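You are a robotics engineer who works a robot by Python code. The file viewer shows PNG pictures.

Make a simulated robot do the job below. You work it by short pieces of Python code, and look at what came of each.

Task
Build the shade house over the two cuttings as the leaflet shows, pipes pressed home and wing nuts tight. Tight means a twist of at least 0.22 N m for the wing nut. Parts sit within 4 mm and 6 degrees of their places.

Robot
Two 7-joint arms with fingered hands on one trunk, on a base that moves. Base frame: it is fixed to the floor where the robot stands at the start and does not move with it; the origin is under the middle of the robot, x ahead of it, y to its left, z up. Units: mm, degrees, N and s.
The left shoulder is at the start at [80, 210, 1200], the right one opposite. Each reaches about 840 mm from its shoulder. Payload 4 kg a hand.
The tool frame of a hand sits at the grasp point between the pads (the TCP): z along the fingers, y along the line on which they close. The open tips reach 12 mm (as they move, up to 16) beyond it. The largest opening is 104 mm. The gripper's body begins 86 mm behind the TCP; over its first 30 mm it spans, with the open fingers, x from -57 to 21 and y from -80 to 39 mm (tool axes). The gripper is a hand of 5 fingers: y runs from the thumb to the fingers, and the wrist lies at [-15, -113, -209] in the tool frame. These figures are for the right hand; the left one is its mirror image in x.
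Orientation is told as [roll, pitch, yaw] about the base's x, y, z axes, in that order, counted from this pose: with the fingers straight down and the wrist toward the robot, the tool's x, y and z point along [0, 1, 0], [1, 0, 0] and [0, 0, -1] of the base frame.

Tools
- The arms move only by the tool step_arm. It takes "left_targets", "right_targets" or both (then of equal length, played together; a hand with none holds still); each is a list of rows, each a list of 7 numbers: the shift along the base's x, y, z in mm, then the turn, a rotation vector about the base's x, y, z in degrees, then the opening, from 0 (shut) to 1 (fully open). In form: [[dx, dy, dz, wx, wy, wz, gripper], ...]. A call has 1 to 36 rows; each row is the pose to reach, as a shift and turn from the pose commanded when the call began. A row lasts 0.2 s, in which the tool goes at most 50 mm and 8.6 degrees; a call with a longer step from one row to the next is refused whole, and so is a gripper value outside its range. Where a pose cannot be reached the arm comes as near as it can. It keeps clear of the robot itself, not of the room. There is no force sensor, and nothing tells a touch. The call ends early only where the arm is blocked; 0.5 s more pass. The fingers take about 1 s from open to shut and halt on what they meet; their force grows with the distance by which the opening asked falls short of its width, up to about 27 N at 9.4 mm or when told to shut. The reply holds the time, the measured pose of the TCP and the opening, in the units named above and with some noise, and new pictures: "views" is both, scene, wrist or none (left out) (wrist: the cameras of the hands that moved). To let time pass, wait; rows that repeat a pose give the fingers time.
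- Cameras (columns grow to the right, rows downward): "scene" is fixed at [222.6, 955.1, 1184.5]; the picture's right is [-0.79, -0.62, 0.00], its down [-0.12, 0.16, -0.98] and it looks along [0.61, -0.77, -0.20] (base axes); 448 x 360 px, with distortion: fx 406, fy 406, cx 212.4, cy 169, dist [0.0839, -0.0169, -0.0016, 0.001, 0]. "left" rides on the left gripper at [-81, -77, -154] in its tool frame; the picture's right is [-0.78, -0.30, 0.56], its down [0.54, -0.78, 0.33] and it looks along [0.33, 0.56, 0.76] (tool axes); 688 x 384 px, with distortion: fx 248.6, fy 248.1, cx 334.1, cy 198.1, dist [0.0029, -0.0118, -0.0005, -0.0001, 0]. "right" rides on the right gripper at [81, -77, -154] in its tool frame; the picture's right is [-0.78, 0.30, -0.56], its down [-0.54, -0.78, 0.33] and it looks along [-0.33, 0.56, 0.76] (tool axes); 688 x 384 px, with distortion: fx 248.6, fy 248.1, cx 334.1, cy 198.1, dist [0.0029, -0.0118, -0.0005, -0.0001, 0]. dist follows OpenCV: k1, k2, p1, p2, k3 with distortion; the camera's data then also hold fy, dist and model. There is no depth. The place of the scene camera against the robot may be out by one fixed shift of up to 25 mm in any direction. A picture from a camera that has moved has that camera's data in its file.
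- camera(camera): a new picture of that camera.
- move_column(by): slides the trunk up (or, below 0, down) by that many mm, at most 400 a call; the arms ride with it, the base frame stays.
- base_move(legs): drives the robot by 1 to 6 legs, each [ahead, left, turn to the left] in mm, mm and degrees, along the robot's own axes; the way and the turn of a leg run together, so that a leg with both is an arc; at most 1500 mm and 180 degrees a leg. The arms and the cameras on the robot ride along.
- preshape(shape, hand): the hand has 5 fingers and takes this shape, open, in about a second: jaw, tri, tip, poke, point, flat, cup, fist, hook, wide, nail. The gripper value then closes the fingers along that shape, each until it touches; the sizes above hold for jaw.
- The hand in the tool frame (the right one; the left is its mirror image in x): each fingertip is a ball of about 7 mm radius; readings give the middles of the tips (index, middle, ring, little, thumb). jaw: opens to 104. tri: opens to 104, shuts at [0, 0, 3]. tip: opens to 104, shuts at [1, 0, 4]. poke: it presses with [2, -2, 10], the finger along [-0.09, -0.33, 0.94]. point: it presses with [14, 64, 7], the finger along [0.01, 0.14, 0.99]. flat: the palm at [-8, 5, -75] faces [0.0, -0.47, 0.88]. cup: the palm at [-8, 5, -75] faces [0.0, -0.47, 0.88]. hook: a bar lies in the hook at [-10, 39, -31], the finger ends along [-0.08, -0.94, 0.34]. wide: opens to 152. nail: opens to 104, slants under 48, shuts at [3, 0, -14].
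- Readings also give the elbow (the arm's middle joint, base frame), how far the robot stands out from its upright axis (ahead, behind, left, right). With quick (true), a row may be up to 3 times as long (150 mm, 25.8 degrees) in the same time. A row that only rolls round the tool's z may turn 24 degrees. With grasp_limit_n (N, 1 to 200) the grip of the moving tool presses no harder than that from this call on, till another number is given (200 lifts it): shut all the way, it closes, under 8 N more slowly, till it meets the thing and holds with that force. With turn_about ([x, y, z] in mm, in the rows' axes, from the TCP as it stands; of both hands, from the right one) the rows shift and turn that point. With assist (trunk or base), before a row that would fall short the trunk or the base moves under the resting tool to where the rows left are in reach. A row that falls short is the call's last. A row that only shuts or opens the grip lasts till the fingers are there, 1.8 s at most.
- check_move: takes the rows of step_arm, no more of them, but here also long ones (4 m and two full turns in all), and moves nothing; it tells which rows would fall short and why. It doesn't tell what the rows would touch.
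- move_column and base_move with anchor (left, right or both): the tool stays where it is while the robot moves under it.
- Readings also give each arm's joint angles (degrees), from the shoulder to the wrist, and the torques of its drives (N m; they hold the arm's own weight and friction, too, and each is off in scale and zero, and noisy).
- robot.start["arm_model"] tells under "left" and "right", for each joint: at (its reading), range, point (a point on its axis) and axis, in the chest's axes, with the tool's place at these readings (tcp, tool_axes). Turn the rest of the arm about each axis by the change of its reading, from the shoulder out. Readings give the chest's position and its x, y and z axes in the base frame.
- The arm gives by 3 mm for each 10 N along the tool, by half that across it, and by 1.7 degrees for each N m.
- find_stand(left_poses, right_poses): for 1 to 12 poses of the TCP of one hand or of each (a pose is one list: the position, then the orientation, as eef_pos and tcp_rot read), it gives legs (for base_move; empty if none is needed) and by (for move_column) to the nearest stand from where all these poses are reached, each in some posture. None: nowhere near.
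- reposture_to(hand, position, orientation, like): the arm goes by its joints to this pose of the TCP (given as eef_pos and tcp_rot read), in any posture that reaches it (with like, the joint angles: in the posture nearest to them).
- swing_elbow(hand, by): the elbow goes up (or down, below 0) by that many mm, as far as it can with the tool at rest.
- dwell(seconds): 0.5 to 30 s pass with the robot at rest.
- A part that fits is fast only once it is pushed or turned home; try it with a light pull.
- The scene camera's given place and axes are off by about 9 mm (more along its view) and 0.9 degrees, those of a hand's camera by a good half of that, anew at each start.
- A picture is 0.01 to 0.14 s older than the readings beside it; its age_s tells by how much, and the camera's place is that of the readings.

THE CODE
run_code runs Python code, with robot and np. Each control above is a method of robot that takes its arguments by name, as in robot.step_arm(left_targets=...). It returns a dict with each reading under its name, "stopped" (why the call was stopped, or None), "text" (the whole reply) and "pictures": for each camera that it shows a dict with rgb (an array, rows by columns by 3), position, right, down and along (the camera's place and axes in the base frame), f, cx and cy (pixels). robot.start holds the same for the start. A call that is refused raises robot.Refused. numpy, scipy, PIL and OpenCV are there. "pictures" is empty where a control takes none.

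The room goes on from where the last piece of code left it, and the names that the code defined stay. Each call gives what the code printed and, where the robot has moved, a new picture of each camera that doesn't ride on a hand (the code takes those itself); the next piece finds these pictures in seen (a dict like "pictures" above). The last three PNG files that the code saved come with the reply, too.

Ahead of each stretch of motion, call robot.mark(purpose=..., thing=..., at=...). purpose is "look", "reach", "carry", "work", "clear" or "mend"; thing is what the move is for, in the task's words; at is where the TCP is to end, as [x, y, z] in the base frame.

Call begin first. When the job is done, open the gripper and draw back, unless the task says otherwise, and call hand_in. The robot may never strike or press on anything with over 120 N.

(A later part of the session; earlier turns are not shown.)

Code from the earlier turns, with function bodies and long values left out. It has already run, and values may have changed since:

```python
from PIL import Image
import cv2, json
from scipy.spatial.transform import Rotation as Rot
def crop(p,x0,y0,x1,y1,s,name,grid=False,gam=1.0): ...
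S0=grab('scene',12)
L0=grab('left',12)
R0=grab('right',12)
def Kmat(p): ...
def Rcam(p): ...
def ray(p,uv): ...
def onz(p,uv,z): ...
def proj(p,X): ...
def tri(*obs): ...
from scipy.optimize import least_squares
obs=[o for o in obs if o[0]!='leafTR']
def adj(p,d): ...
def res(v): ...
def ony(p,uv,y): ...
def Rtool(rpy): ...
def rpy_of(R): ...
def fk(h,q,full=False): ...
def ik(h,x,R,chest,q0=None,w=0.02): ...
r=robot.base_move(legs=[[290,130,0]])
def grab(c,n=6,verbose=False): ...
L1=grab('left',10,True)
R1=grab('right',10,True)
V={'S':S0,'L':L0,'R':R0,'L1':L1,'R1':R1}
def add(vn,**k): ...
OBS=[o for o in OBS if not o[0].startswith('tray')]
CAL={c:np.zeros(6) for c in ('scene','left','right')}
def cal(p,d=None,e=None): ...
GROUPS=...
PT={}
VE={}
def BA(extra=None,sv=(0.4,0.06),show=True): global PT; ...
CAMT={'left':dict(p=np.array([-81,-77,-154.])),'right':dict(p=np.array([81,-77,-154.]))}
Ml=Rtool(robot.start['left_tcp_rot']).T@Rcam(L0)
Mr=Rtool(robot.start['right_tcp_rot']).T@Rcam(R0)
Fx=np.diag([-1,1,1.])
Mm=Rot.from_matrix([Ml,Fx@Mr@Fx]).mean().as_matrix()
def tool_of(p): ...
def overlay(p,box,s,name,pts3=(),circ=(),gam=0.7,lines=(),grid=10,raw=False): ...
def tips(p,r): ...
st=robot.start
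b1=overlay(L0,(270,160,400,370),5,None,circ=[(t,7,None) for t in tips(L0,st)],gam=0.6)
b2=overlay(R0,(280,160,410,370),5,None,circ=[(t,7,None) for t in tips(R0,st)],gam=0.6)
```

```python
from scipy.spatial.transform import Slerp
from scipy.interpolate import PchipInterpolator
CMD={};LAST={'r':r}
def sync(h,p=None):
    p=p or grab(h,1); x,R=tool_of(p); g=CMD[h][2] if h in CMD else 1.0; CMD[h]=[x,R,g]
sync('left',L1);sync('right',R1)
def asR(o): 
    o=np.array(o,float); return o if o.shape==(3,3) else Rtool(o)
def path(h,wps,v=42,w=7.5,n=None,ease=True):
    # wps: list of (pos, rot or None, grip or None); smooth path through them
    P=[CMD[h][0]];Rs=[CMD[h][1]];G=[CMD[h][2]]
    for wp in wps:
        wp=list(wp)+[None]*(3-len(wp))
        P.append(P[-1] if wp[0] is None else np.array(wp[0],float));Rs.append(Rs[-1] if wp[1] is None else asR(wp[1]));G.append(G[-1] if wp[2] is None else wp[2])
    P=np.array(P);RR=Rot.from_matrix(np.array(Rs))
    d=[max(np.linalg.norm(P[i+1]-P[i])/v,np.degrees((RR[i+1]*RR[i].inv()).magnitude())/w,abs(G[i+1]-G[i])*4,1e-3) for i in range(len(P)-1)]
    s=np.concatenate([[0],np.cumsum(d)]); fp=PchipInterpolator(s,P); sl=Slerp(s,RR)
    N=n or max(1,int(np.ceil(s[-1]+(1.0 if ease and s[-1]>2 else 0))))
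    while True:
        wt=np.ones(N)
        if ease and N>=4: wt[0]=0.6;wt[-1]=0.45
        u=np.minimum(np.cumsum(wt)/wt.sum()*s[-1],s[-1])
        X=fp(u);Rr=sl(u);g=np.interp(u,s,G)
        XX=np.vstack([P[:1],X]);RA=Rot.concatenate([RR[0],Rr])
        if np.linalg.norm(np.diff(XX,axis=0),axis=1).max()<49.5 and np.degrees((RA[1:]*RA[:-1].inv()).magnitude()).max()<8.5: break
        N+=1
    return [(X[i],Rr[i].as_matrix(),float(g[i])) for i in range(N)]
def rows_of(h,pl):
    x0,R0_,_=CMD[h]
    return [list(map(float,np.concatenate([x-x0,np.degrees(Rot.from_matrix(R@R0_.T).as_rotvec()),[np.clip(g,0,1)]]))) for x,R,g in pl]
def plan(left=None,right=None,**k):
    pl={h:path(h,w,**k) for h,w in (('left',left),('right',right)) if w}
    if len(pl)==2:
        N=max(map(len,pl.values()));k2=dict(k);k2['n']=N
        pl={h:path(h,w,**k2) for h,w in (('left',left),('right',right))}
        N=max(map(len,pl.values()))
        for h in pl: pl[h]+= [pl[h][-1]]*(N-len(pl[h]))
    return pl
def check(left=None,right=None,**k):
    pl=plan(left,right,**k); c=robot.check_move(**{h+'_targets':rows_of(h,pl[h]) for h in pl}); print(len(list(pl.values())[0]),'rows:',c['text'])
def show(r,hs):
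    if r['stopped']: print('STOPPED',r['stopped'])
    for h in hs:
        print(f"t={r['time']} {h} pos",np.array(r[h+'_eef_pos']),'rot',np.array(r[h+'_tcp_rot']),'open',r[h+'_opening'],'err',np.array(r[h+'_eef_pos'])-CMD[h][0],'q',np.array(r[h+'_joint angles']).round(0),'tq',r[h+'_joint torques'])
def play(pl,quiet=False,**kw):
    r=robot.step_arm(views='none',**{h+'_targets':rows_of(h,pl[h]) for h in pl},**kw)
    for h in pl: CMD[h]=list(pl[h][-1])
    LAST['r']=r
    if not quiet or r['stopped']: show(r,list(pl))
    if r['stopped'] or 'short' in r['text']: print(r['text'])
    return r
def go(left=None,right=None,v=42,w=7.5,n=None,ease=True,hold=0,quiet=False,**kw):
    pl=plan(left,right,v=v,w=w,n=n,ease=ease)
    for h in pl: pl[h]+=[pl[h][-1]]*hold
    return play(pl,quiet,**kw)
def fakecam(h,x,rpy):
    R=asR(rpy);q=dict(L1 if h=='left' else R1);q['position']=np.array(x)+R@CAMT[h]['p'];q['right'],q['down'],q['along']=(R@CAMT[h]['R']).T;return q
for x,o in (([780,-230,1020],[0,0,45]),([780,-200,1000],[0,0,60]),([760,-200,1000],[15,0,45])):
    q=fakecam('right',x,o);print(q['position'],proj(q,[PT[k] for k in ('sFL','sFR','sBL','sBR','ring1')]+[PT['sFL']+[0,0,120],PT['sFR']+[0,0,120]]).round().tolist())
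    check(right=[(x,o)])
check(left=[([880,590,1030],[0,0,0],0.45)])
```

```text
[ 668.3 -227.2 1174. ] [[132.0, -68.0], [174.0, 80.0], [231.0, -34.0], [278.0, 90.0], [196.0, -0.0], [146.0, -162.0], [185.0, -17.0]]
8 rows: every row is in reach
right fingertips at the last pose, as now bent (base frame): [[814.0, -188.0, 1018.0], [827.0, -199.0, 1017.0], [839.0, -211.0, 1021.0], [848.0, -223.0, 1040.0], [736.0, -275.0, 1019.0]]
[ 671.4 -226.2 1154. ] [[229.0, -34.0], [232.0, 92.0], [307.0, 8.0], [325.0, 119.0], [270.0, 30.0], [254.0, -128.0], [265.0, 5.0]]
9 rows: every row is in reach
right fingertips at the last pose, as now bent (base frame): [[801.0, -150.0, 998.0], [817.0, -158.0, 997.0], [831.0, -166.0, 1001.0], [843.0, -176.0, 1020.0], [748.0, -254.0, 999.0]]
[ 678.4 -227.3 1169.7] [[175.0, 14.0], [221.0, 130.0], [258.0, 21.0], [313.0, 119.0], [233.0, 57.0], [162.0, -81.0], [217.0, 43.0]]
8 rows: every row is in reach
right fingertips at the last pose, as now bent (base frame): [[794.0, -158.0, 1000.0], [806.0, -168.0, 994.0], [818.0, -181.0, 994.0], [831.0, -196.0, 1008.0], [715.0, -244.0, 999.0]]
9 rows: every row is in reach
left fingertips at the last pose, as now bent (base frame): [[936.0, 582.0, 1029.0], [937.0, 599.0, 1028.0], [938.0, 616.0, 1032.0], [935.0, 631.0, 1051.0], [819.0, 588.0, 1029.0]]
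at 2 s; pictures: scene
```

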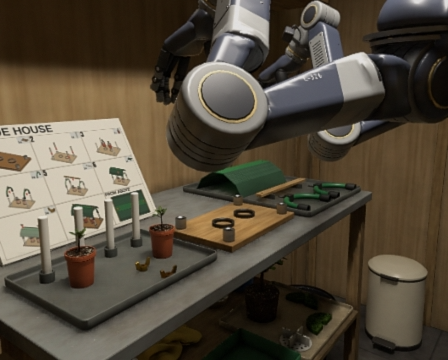

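```python
robot.mark(purpose='reach',thing='first pipe',at=[895,600,1005])
r=robot.preshape(shape='tri',hand='left'); print(r['left_fingertips'],r['left_opening'])
sync('left');sync('right')
r=go(left=[([893,599,1005],[0,0,0],0.42)],right=[([770,-200,1000],[18,0,55],1.0)])
print(r['left_fingertips'])
L2=grab('left',5);R2=grab('right',5);S2=grab('scene',5)
for p in (L2,R2): x,R=tool_of(p); print(x,rpy_of(R).round(2).tolist())
overlay(L2,(0,0,688,384),2,'a.png',pts3=PT.values(),grid=False,gam=0.8);overlay(R2,(0,0,688,384),2,'b.png',pts3=PT.values(),grid=False,gam=0.8);
```

```text
[[-8.9, 58.2, 3.2], [8.8, 58.9, 3.4], [25.4, -7.2, -53.0], [36.9, -9.0, -55.0], [-0.2, -59.4, 2.1]] 102.0
t=6.0 left pos [ 894.2  598.8 1005.7] rot [0.1 0.  0. ] open 43.0 err [ 1.2 -0.2  0.7] q [ 61.  76. -60.  63.  66. -72.  -6.] tq [0.07, 14.8, 4.46, 3.13, 0.08, 0.85, 0.0]
t=6.0 right pos [ 769.  -203.1 1000.1] rot [17.9 -0.1 54.6] open 103.6 err [-1.  -3.1  0.1] q [   0.   96.  100.   69.  -75. -116. -112.] tq [-0.4, 12.8, -3.68, -0.78, 0.5, -0.88, 0.04]
[[-9.0, 28.2, 3.3], [9.0, 27.7, 3.6], [24.6, -6.7, -55.3], [37.9, -7.8, -61.5], [0.1, -29.6, 2.5]]
[ 893.8  598.7 1005.4] [-0.04, 0.2, -0.14]
[ 768.1 -200.8 1000. ] [17.95, 0.01, 54.77]
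at 6 s; pictures: scene, a.png, b.png
```

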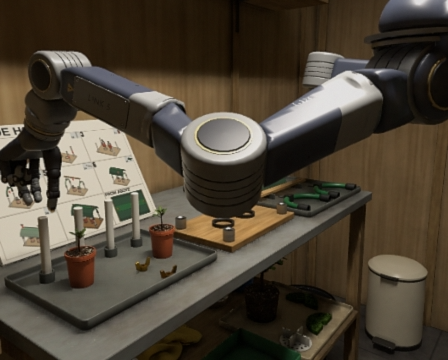

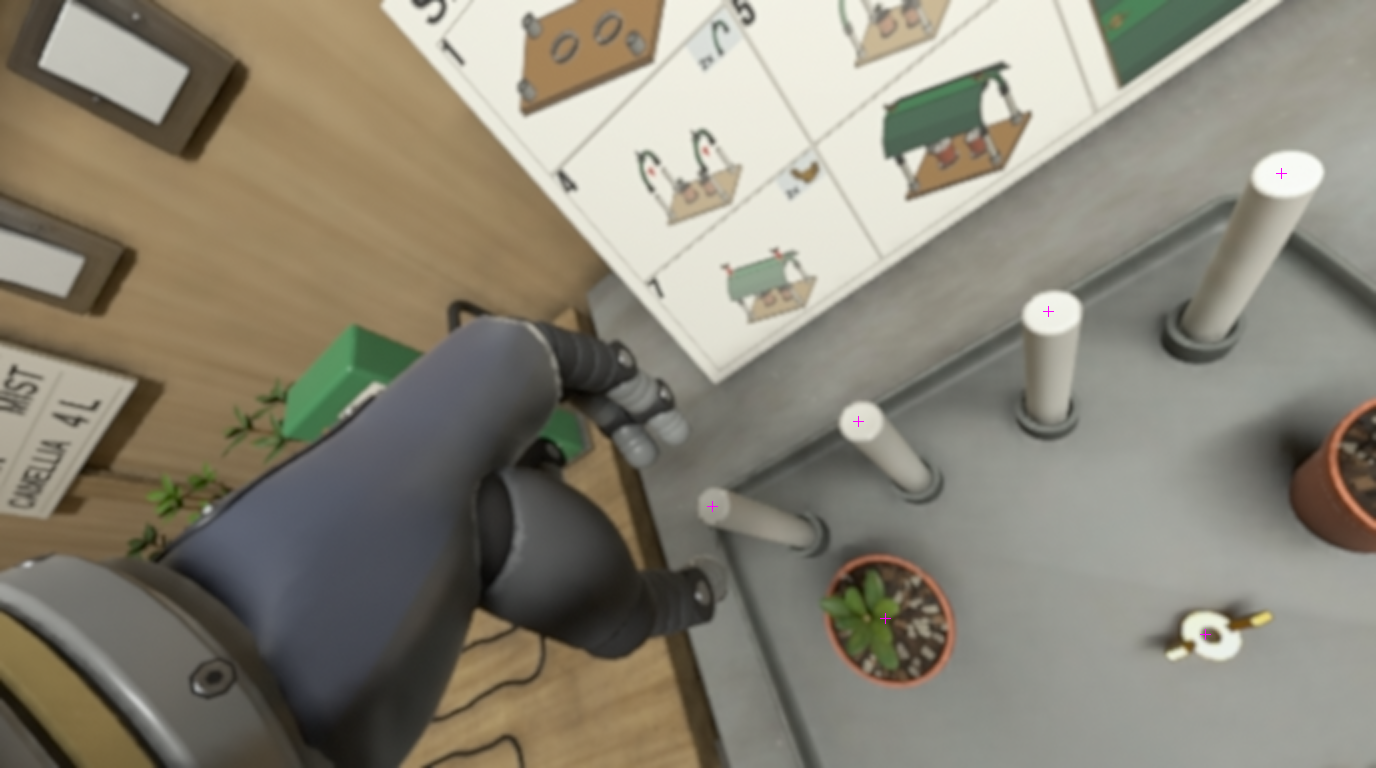

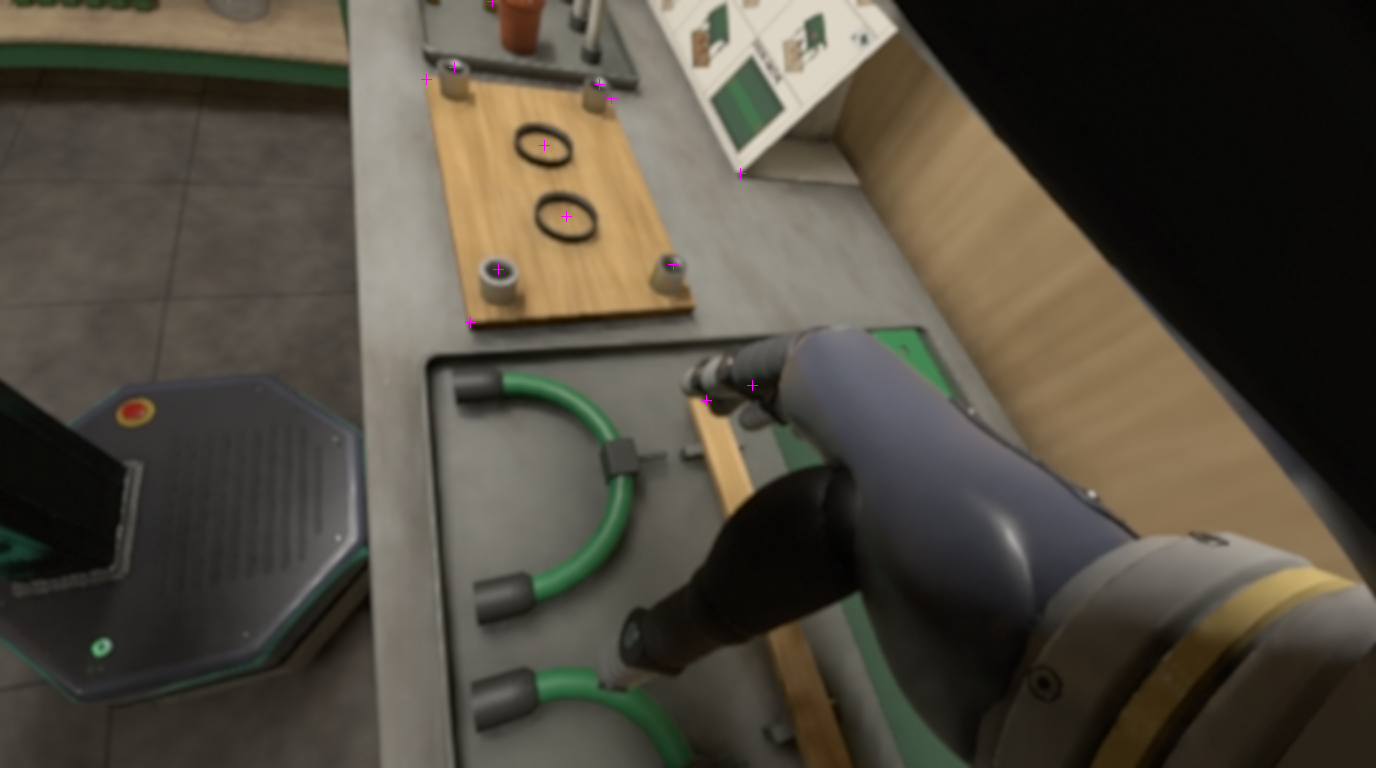

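```python
overlay(L2,(330,60,688,360),4,'a.png',gam=1.2,circ=[(PT[k],8) for k in ('p1','p2','p3','p4')]+[(PT['pot2'],27)])
overlay(R2,(200,15,385,175),7,'b.png',gam=0.8,circ=[(PT[k],12.5) for k in ('sFL','sFR','sBL','sBR')]+[(PT[k],27) for k in ('ring1','ring2')]);
overlay(S2,(0,150,110,260),9,'c.png',gam=0.6,circ=[(t,7,None) for t in tips(L2,r)]);
```

```text
at 6 s; pictures: a.png, b.png, c.png
```

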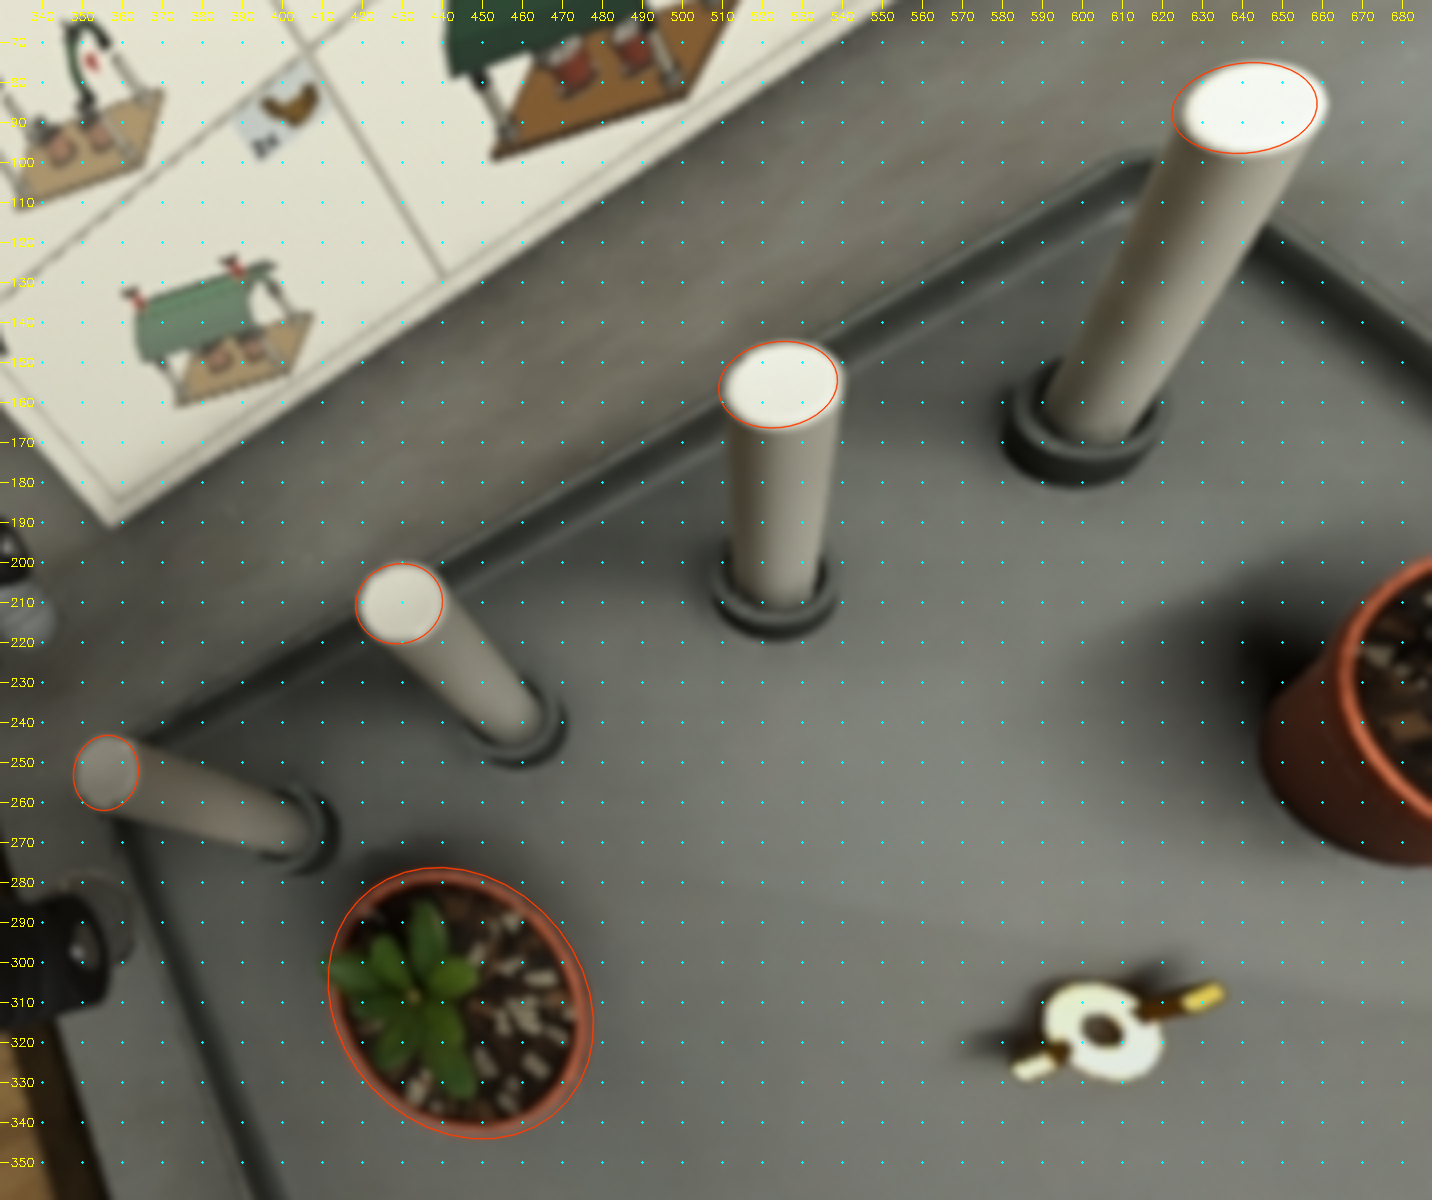

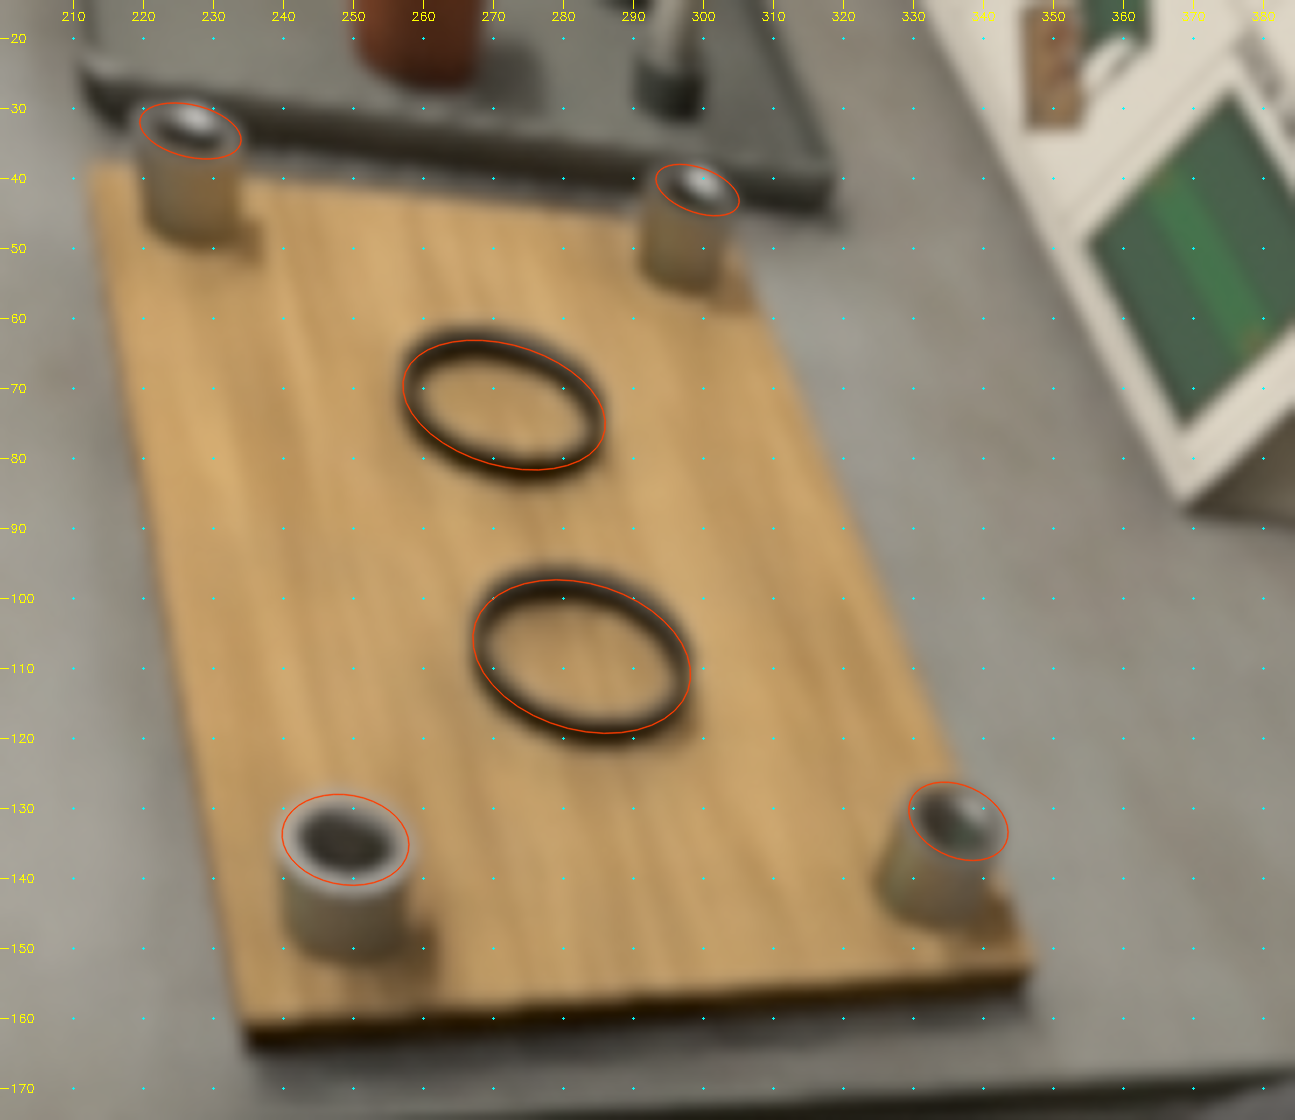

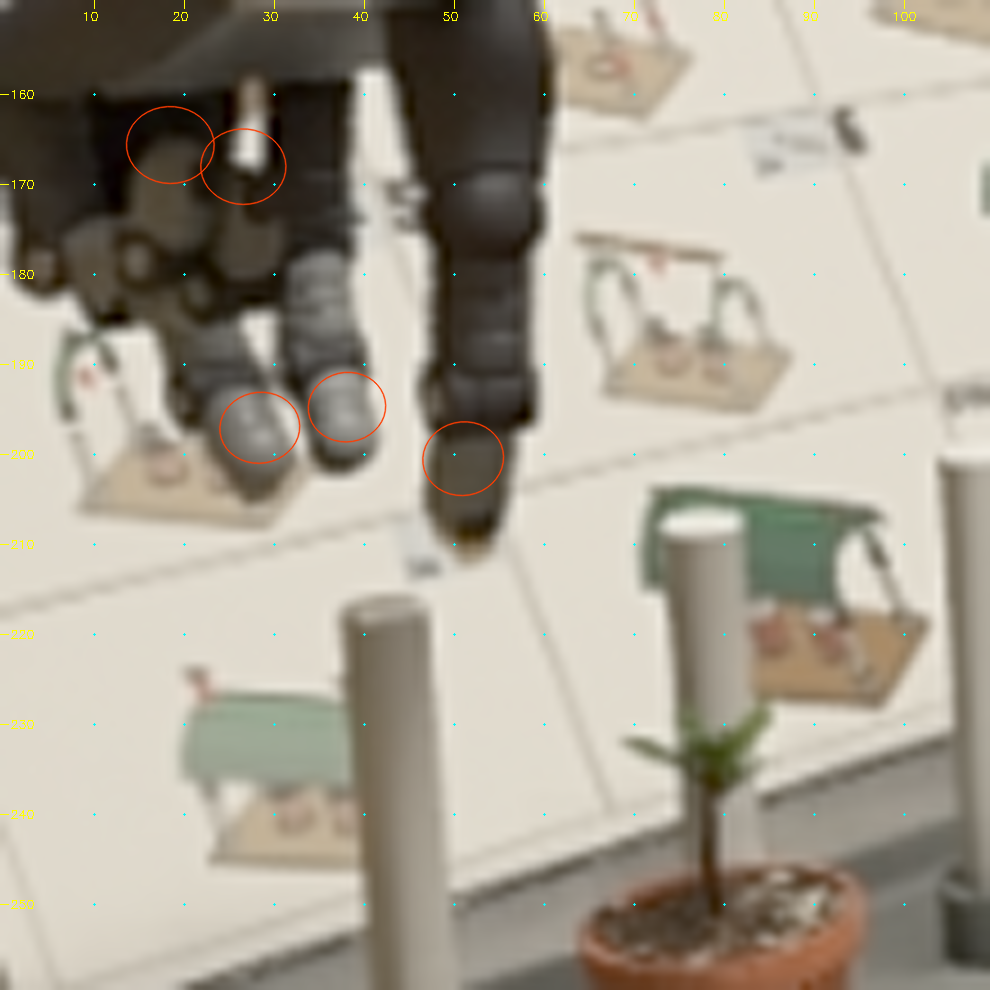

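```python
from scipy.ndimage import map_coordinates, gaussian_filter
from scipy.optimize import minimize
def circle3(X,rad,n=(0,0,1),N=48):
    n=np.array(n,float);n/=np.linalg.norm(n);a=np.cross(n,[0.3,0.5,0.1]);a/=np.linalg.norm(a);b=np.cross(n,a);t=np.linspace(0,2*np.pi,N,endpoint=False)[:,None]
    return np.array(X)+rad*(np.cos(t)*a+np.sin(t)*b)
def samp(img,uv): return np.stack([map_coordinates(img[...,c],[uv[:,1],uv[:,0]],order=1,mode='nearest') for c in range(3)],1)
def snap(p,X,rad,n=(0,0,1),rng=3,d=1.0):
    q=cal(p);uv=proj(q,circle3(X,rad,n));t=np.roll(uv,-1,0)-np.roll(uv,1,0);nn=np.stack([t[:,1],-t[:,0]],1);nn/=np.linalg.norm(nn,axis=1)[:,None]
    img=gaussian_filter(p['avg'],(0.5,0.5,0))
    f=lambda s:-np.mean(np.sqrt(np.linalg.norm(samp(img,uv+s+d*nn)-samp(img,uv+s-d*nn),axis=1)))
    g=[(a,b) for a in np.arange(-rng,rng+.1,.5) for b in np.arange(-rng,rng+.1,.5)]
    s=np.array(min(g,key=lambda s:f(np.array(s))));s=minimize(f,s,method='Nelder-Mead',options=dict(initial_simplex=[s,s+[.3,0],s+[0,.3]])).x
    return proj(q,X)+s,s
V['L2']=L2;V['R2']=R2
for k,rad in (('p1',8),('p2',8),('p3',8),('p4',8),('pot2',26.5)):
    uv,s=snap(L2,PT[k],rad);print(k,uv,s);add('L2',**{k:uv})
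add('L2',nut1=(605,317.2))
add('R2',sFR=(248.8,134.7),sBR=(336.2,131.9),sFL=(226.6,33),sBL=(298.8,41.6),ring1=(271.4,72.4),ring2=(282.6,108.4),cFR=(234.2,160.8),cFL=(212,38),leafBR=(368.5,87.3))
BA()
```

```text
p1 [643.2  86.5] [2.8 0.2]
p2 [525.4 155.9] [1.9 0.5]
p3 [430.  210.3] [1.1 0.1]
p4 [356.4 252.3] [ 0.7 -0.2]
pot2 [443.3 307.7] [ 1.  -0.9]
S rms 0.28 []
L rms 0.37 [('cFL', [-0.9, 1.1])]
R rms 0.27 []
L1 rms 0.35 [('sBL', [-0.1, -1.0]), ('cFL', [1.2, -0.1])]
R1 rms 0.3 []
L2 rms 0.07 []
R2 rms 0.23 []
scene [-4.39, -7.53, -3.08, 0.3, -0.17, 0.12] [3.49, 3.83, 3.16, 0.18, 0.17, 0.18]
left [3.53, -2.32, 4.07, -0.59, -0.35, 0.08] [2.22, 2.04, 1.87, 0.12, 0.11, 0.14]
right [-1.47, -0.7, -6.92, 0.29, 0.07, -0.05] [1.79, 1.86, 2.24, 0.12, 0.15, 0.13]
{'L1': [0.08, -0.16, -0.11, 0.01, -0.01, -0.0], 'R1': [-0.03, 0.01, -0.05, 0.0, 0.02, -0.02], 'L2': [0.01, 0.07, -0.01, 0.01, -0.0, 0.01], 'R2': [0.0, 0.01, 0.07, 0.0, -0.03, -0.0]}
bat1 [ 869.6 -103.4  871.4] [1.7 1.5 3.1]
cBL [894.3 294.6 860.1] [1.6 1.4 2.7]
cFL [703.6 289.1 860.1] [1.6 1.5 2.7]
cFR [711.2  -9.2 860.1] [1.4 1.2 2.7]
leafBR [1028.4  192.8  848.7] [1.7 1.3 2.9]
nut1 [788.4 466.2 858.3] [1.7 1.5 2.7]
nut2 [724.4 461.8 858.5] [1.8 1.7 2.7]
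p1 [894.9 388.5 967.7] [1.6 1.4 2.6]
p2 [894.9 458.7 967.7] [1.7 1.5 2.6]
p3 [894.9 528.8 967.6] [1.8 1.6 2.6]
p4 [894.8 598.4 967.5] [1.9 1.8 2.6]
pot1 [809.5 392.4 907.6] [1.7 1.5 2.7]
pot2 [835.7 566.9 907.4] [1.8 1.7 2.7]
ring1 [800.4 191.  867. ] [1.4 1.3 2.7]
ring2 [802.7  94.7 867. ] [1.4 1.2 2.7]
roofc [928.5 -85.5 851.2] [2.4 1.8 3.3]
sBL [869.3 269.6 887.3] [1.5 1.4 2.7]
sBR [875.8  19.4 887.3] [1.3 1.2 2.7]
sFL [728.9 266.4 887.3] [1.5 1.4 2.7]
sFR [734.7  16.4 887.3] [1.4 1.2 2.7]
at 6 s; pictures: none, as the robot has not moved
```

```python
robot.mark(purpose='reach',thing='first pipe',at=[893,598,947])
sync('left',L2)
r=go(left=[([893.3,598.4,947],[0,0,0],0.36)],v=25)
L3=grab('left',3)
print(tool_of(L3)[0])
b1=overlay(L3,(300,180,440,320),5,None,circ=[(PT['p4'],8)],gam=0.6)
r=go(left=[(None,None,0.0)],n=1,ease=False,hold=1)
print(r['left_fingertips'])
L4=grab('left',3);S4=grab('scene',3)
b2=overlay(L4,(300,180,440,320),5,None,circ=[(PT['p4'],8)]+[(t,7,None) for t in tips(L4,r)],gam=0.6)
Image.fromarray(np.hstack([b1,b2])).save('a.png')
overlay(S4,(0,180,110,300),8,'b.png',gam=0.6,circ=[(t,7,None) for t in tips(L4,r)],lines=[[PT['p4'],PT['p4']-[0,0,120]]]);
```

```text
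t=7.3 left pos [894.7 597.3 945.9] rot [ 0.2 -0.3  0.5] open 39.3 err [ 1.4 -1.1 -1.1] q [ 62.  69. -63.  64.  62. -65.  -7.] tq [-0.2, 14.27, 3.98, 3.55, 0.09, 0.88, 0.02]
[892.2 598.8 946.7]
t=9.9 left pos [892.  597.7 947.9] rot [ 0.2 -0.4  0.4] open 6.1 err [-1.3 -0.7  0.9] q [ 62.  69. -63.  64.  62. -65.  -7.] tq [0.04, 13.57, 4.27, 3.53, 0.17, 0.58, 0.11]
[[-10.4, 4.1, 3.0], [6.5, 10.8, 4.4], [25.4, -6.8, -61.3], [35.8, -6.6, -68.3], [-0.4, -13.4, 2.5]]
at 10 s; pictures: scene, a.png, b.png
```

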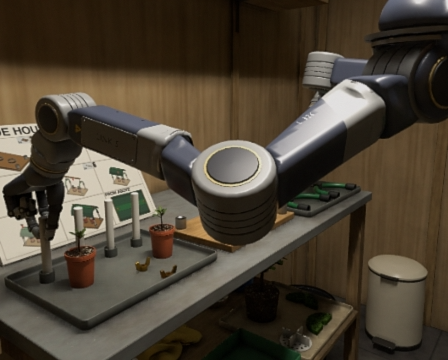

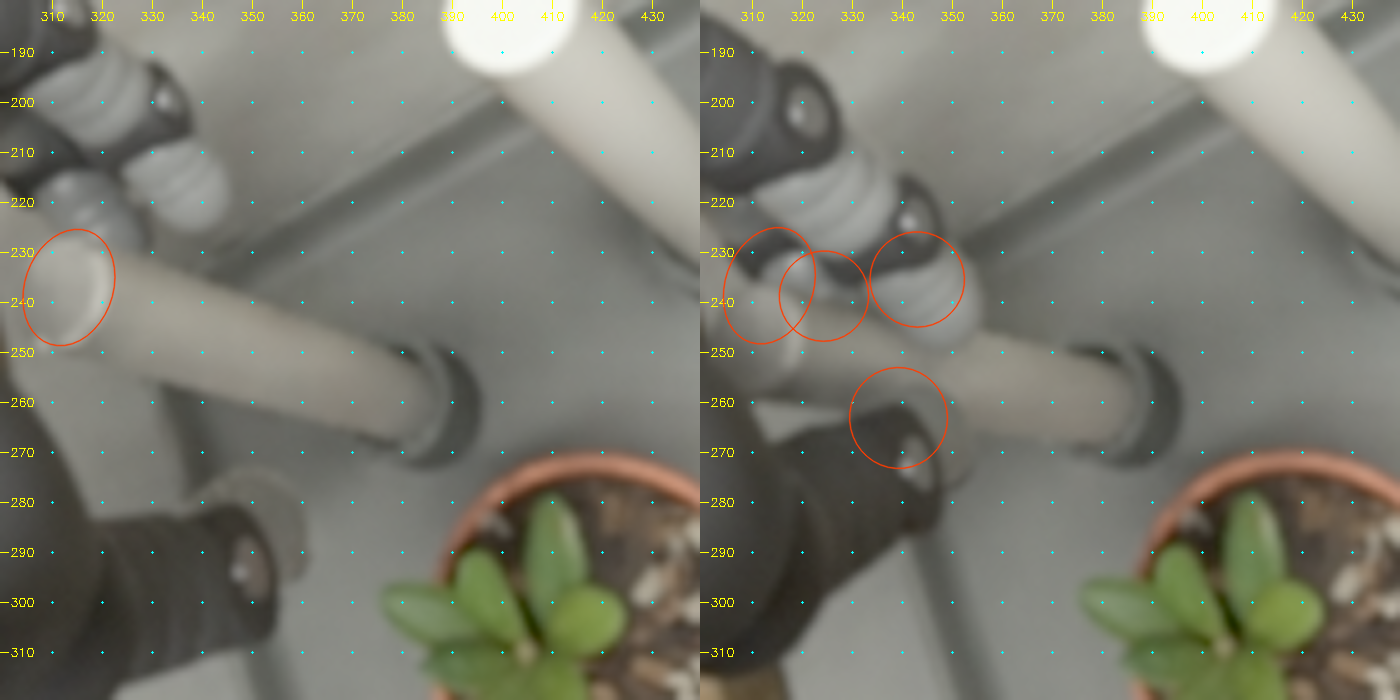

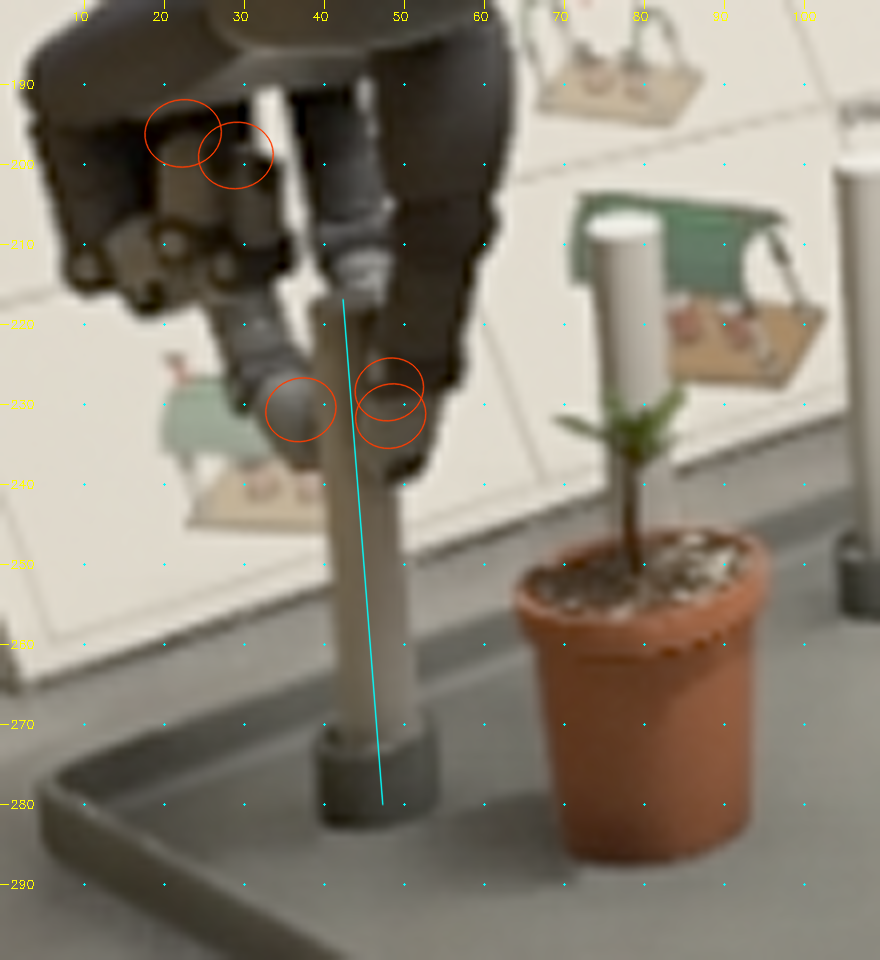

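```python
robot.mark(purpose='carry',thing='first pipe to the far right socket',at=[876,19,1005])
s=PT['sBR']
wp=[([892.5,598.6,985],None),([890,590,1085],None),([880,400,1092],None),([876,80,1050],None),([s[0],s[1],1005],[0,0,0])]
check(left=wp)
r=go(left=wp,hold=1)
print(r['left_fingertips'])
L5=grab('left',4);R5=grab('right',4);S5=grab('scene',4)
x,R=tool_of(L5);print(x,rpy_of(R))
def cropat(p,X,hw,hh,s,**k):
    u=proj(cal(p),X);return overlay(p,(u[0]-hw,u[1]-hh,u[0]+hw,u[1]+hh),s,None,**k)
def mont(ims,name):
    H=max(i.shape[0] for i in ims);Image.fromarray(np.hstack([np.pad(i,((0,H-i.shape[0]),(0,4),(0,0))) for i in ims])).save(name)
k=dict(circ=[(s,13)],lines=[[s,s+[0,0,140]]],gam=0.7)
mont([cropat(L5,s+[0,0,70],70,45,9,**k)],'a.png')
mont([cropat(R5,s+[0,0,65],45,65,7,**k),cropat(S5,s+[0,0,60],30,45,10,**k)],'b.png')
```

```text
20 rows: every row is in reach
left fingertips at the last pose, as now bent (base frame): [[879.0, 9.0, 1003.0], [886.0, 27.0, 1002.0], [867.0, 44.0, 1068.0], [867.0, 55.0, 1074.0], [862.0, 19.0, 1004.0]]
t=15.4 left pos [ 873.3   18.4 1006.4] rot [ 0.2 -0.3  0.4] open 0.0 err [-2.5 -1.   1.4] q [ -8.  85. -77.  62.  44. -85.  68.] tq [-0.34, 14.74, 4.12, 1.11, -0.77, 0.33, 0.01]
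[[-8.8, 2.0, 3.7], [8.5, 0.4, 1.0], [25.2, -4.3, -65.2], [37.0, -5.6, -69.6], [0.4, -1.3, 0.2]]
[ 873.7   18.6 1005.8] [ 0.2 -0.2  0.3]
at 15 s; pictures: scene, a.png, b.png
```

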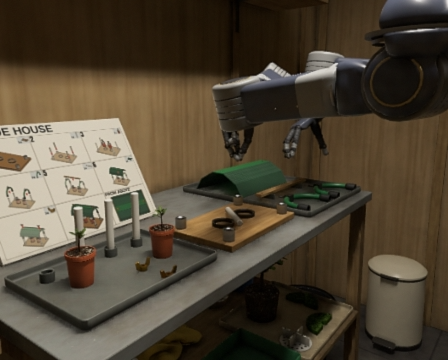

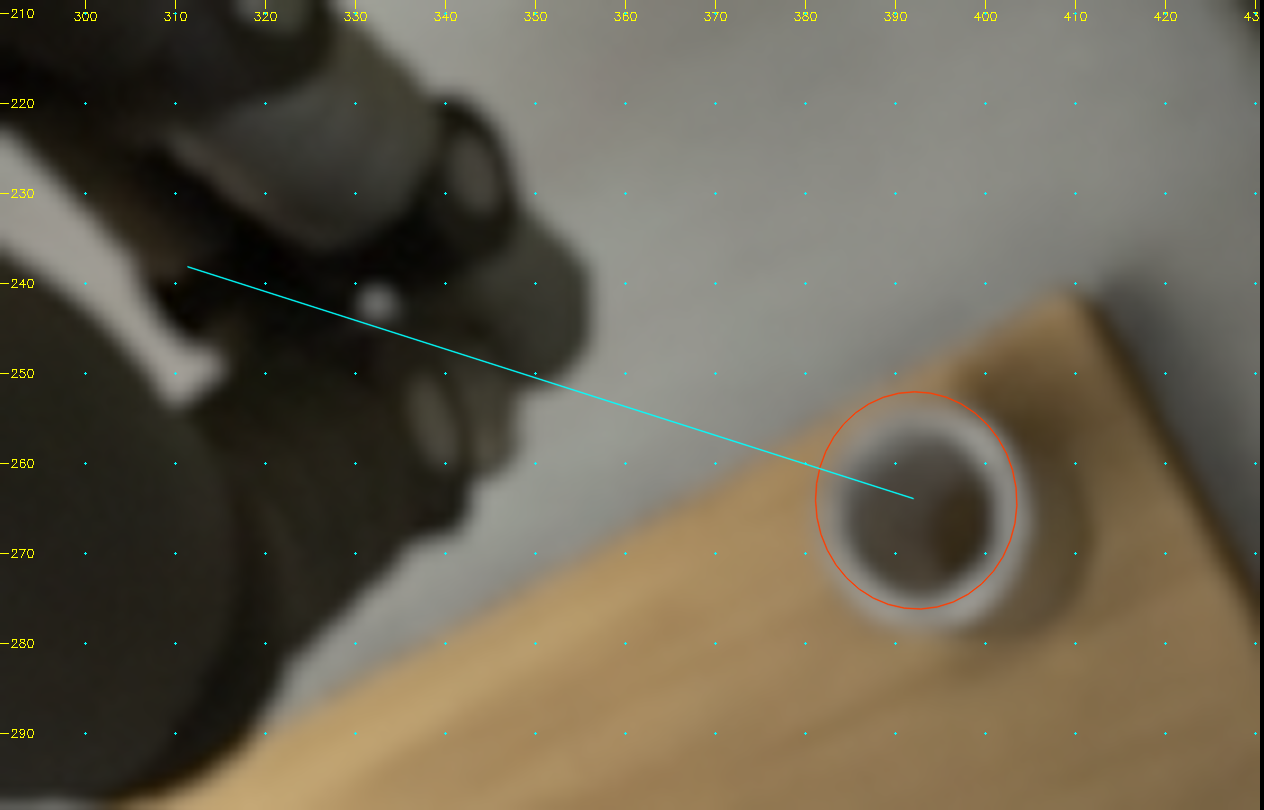

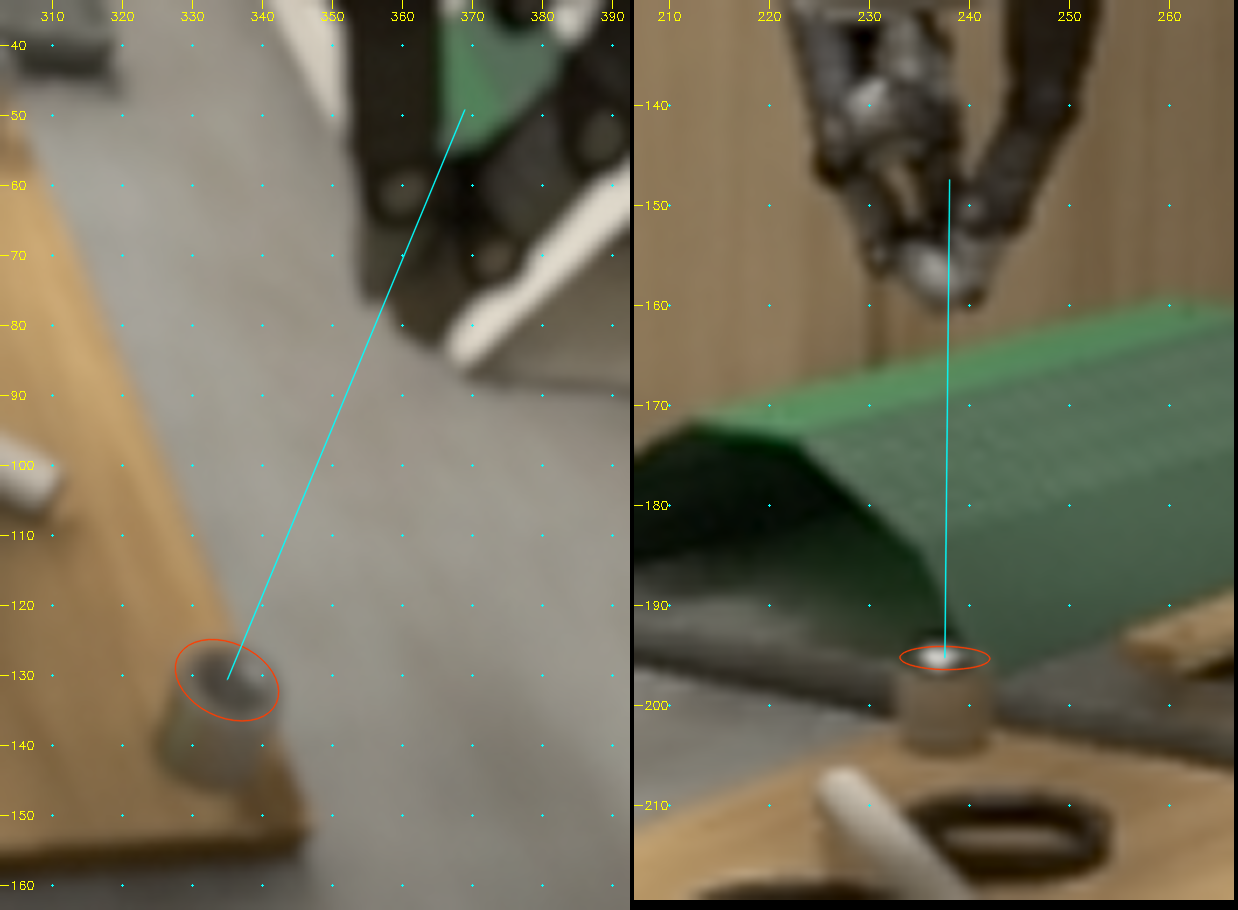

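```python
L5=grab('left',4);R5=grab('right',4);S5=grab('scene',4)
crop(L5,0,0,688,384,2,'a.png',gam=0.8);crop(R5,190,0,400,180,6,'b.png',gam=0.8,grid=10);crop(S5,160,180,310,260,8,'c.png',grid=10,gam=0.7);
```

```text
at 15 s; pictures: a.png, b.png, c.png
```

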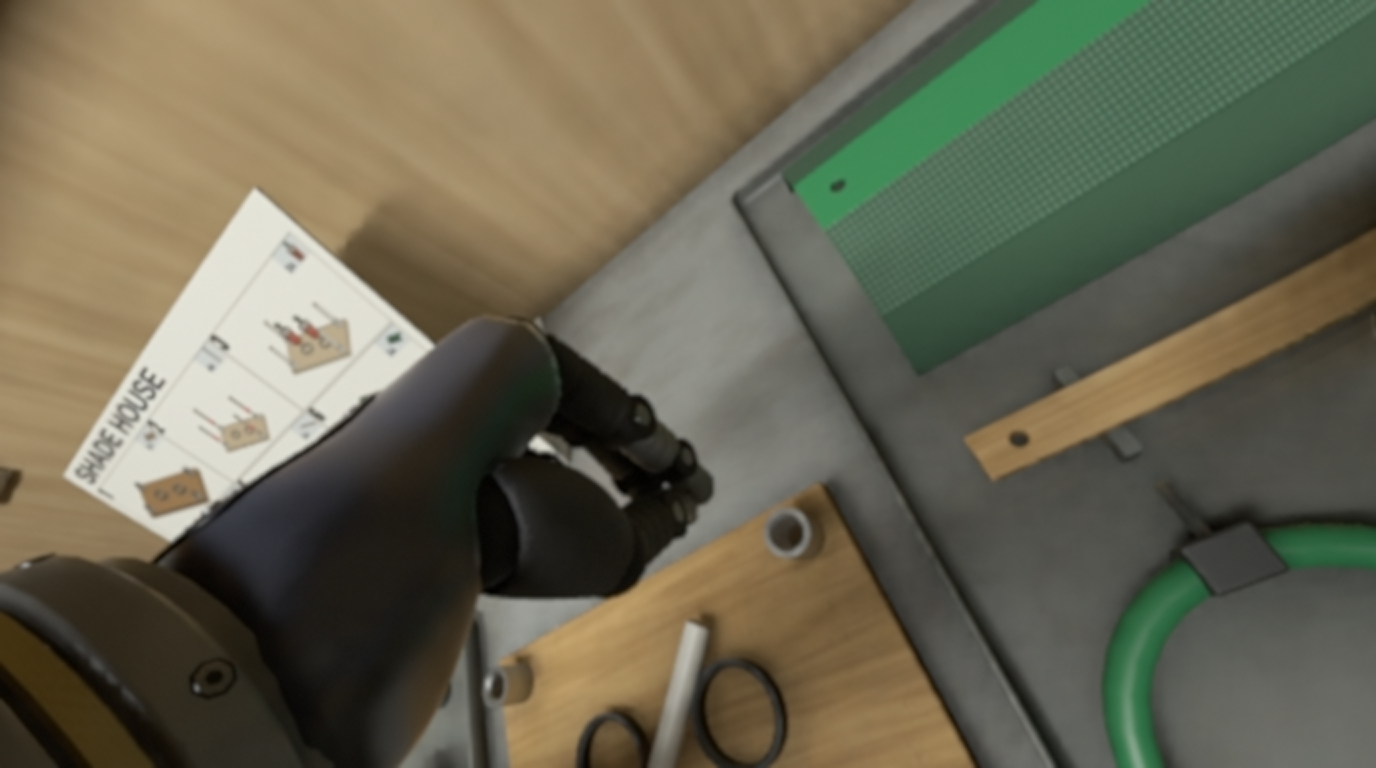

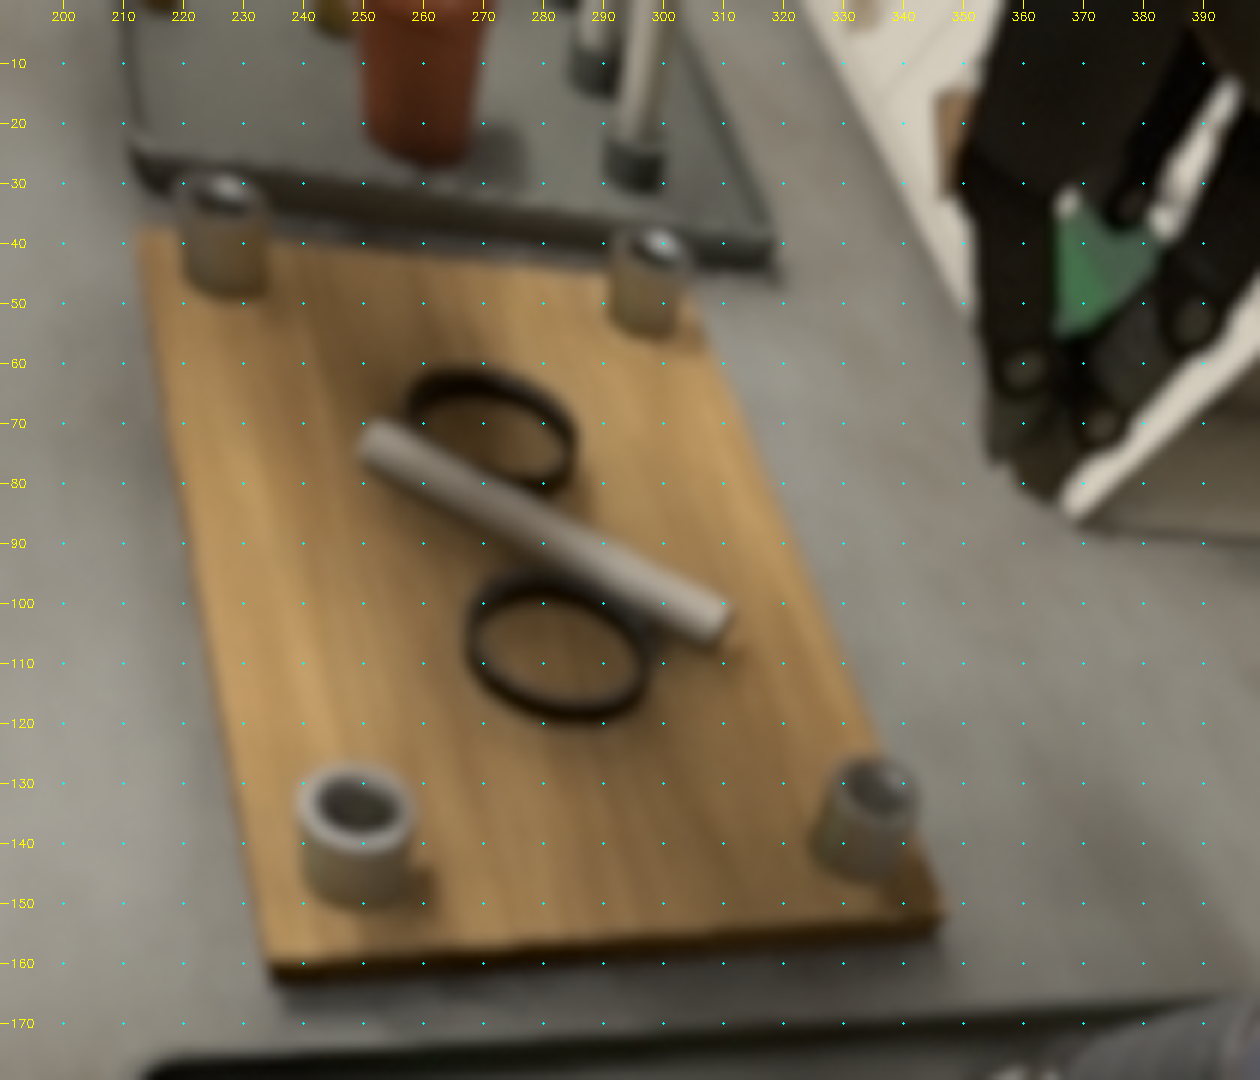

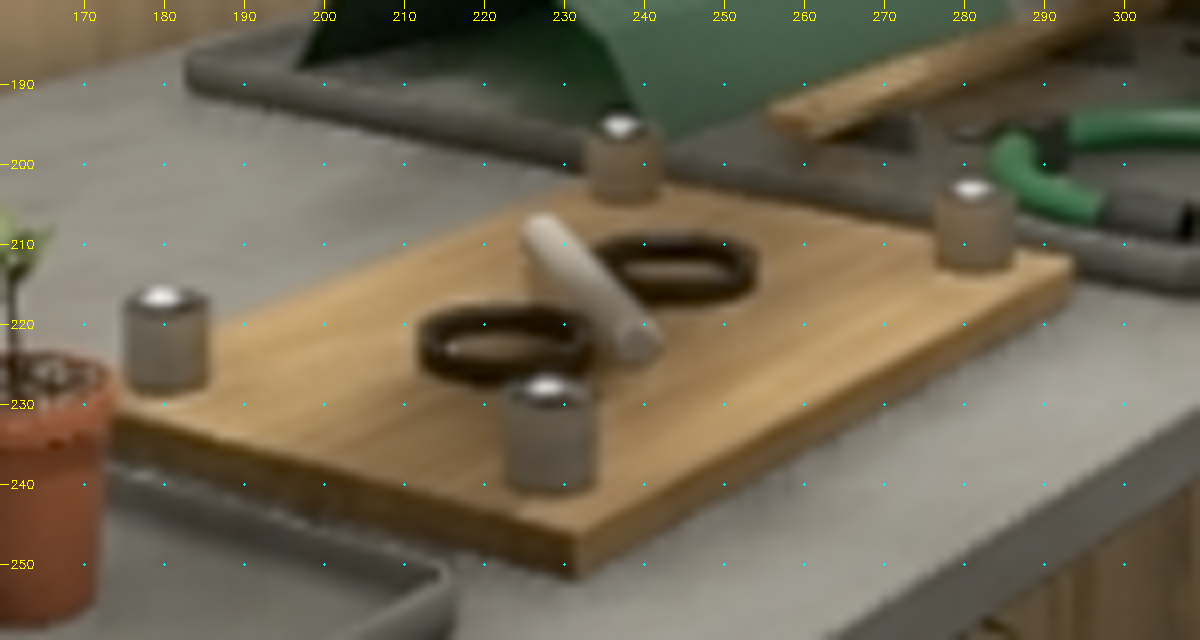

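```python
V['L5']=L5
uv,s_=snap(L5,PT['sBR'],10);print(uv,s_);add('L5',sBR=uv)
overlay(L5,(230,230,430,384),6,'a.png',circ=[(PT[k],rr) for k in ('ring1','ring2') for rr in (24,28)]+[(PT['sBL'],13)],gam=0.7)
e1=tri((cal(R5),(251.3,72.7)),(cal(S5),(239.5,222.5)));e2=tri((cal(R5),(309.3,103.7)),(cal(S5),(226.8,208.3)),(cal(L5),(348,312.3)))
print(e1,e2,np.linalg.norm(e1[0]-e2[0]))
```

```text
[392.4 265.7] [0.5 1.8]
(array([762.6, 174.9, 870.7]), [1.1, 1.1]) (array([853.9, 100.6, 871.2]), [1.0, 0.6, 1.5]) 117.71333824167928
at 15 s; pictures: a.png
```

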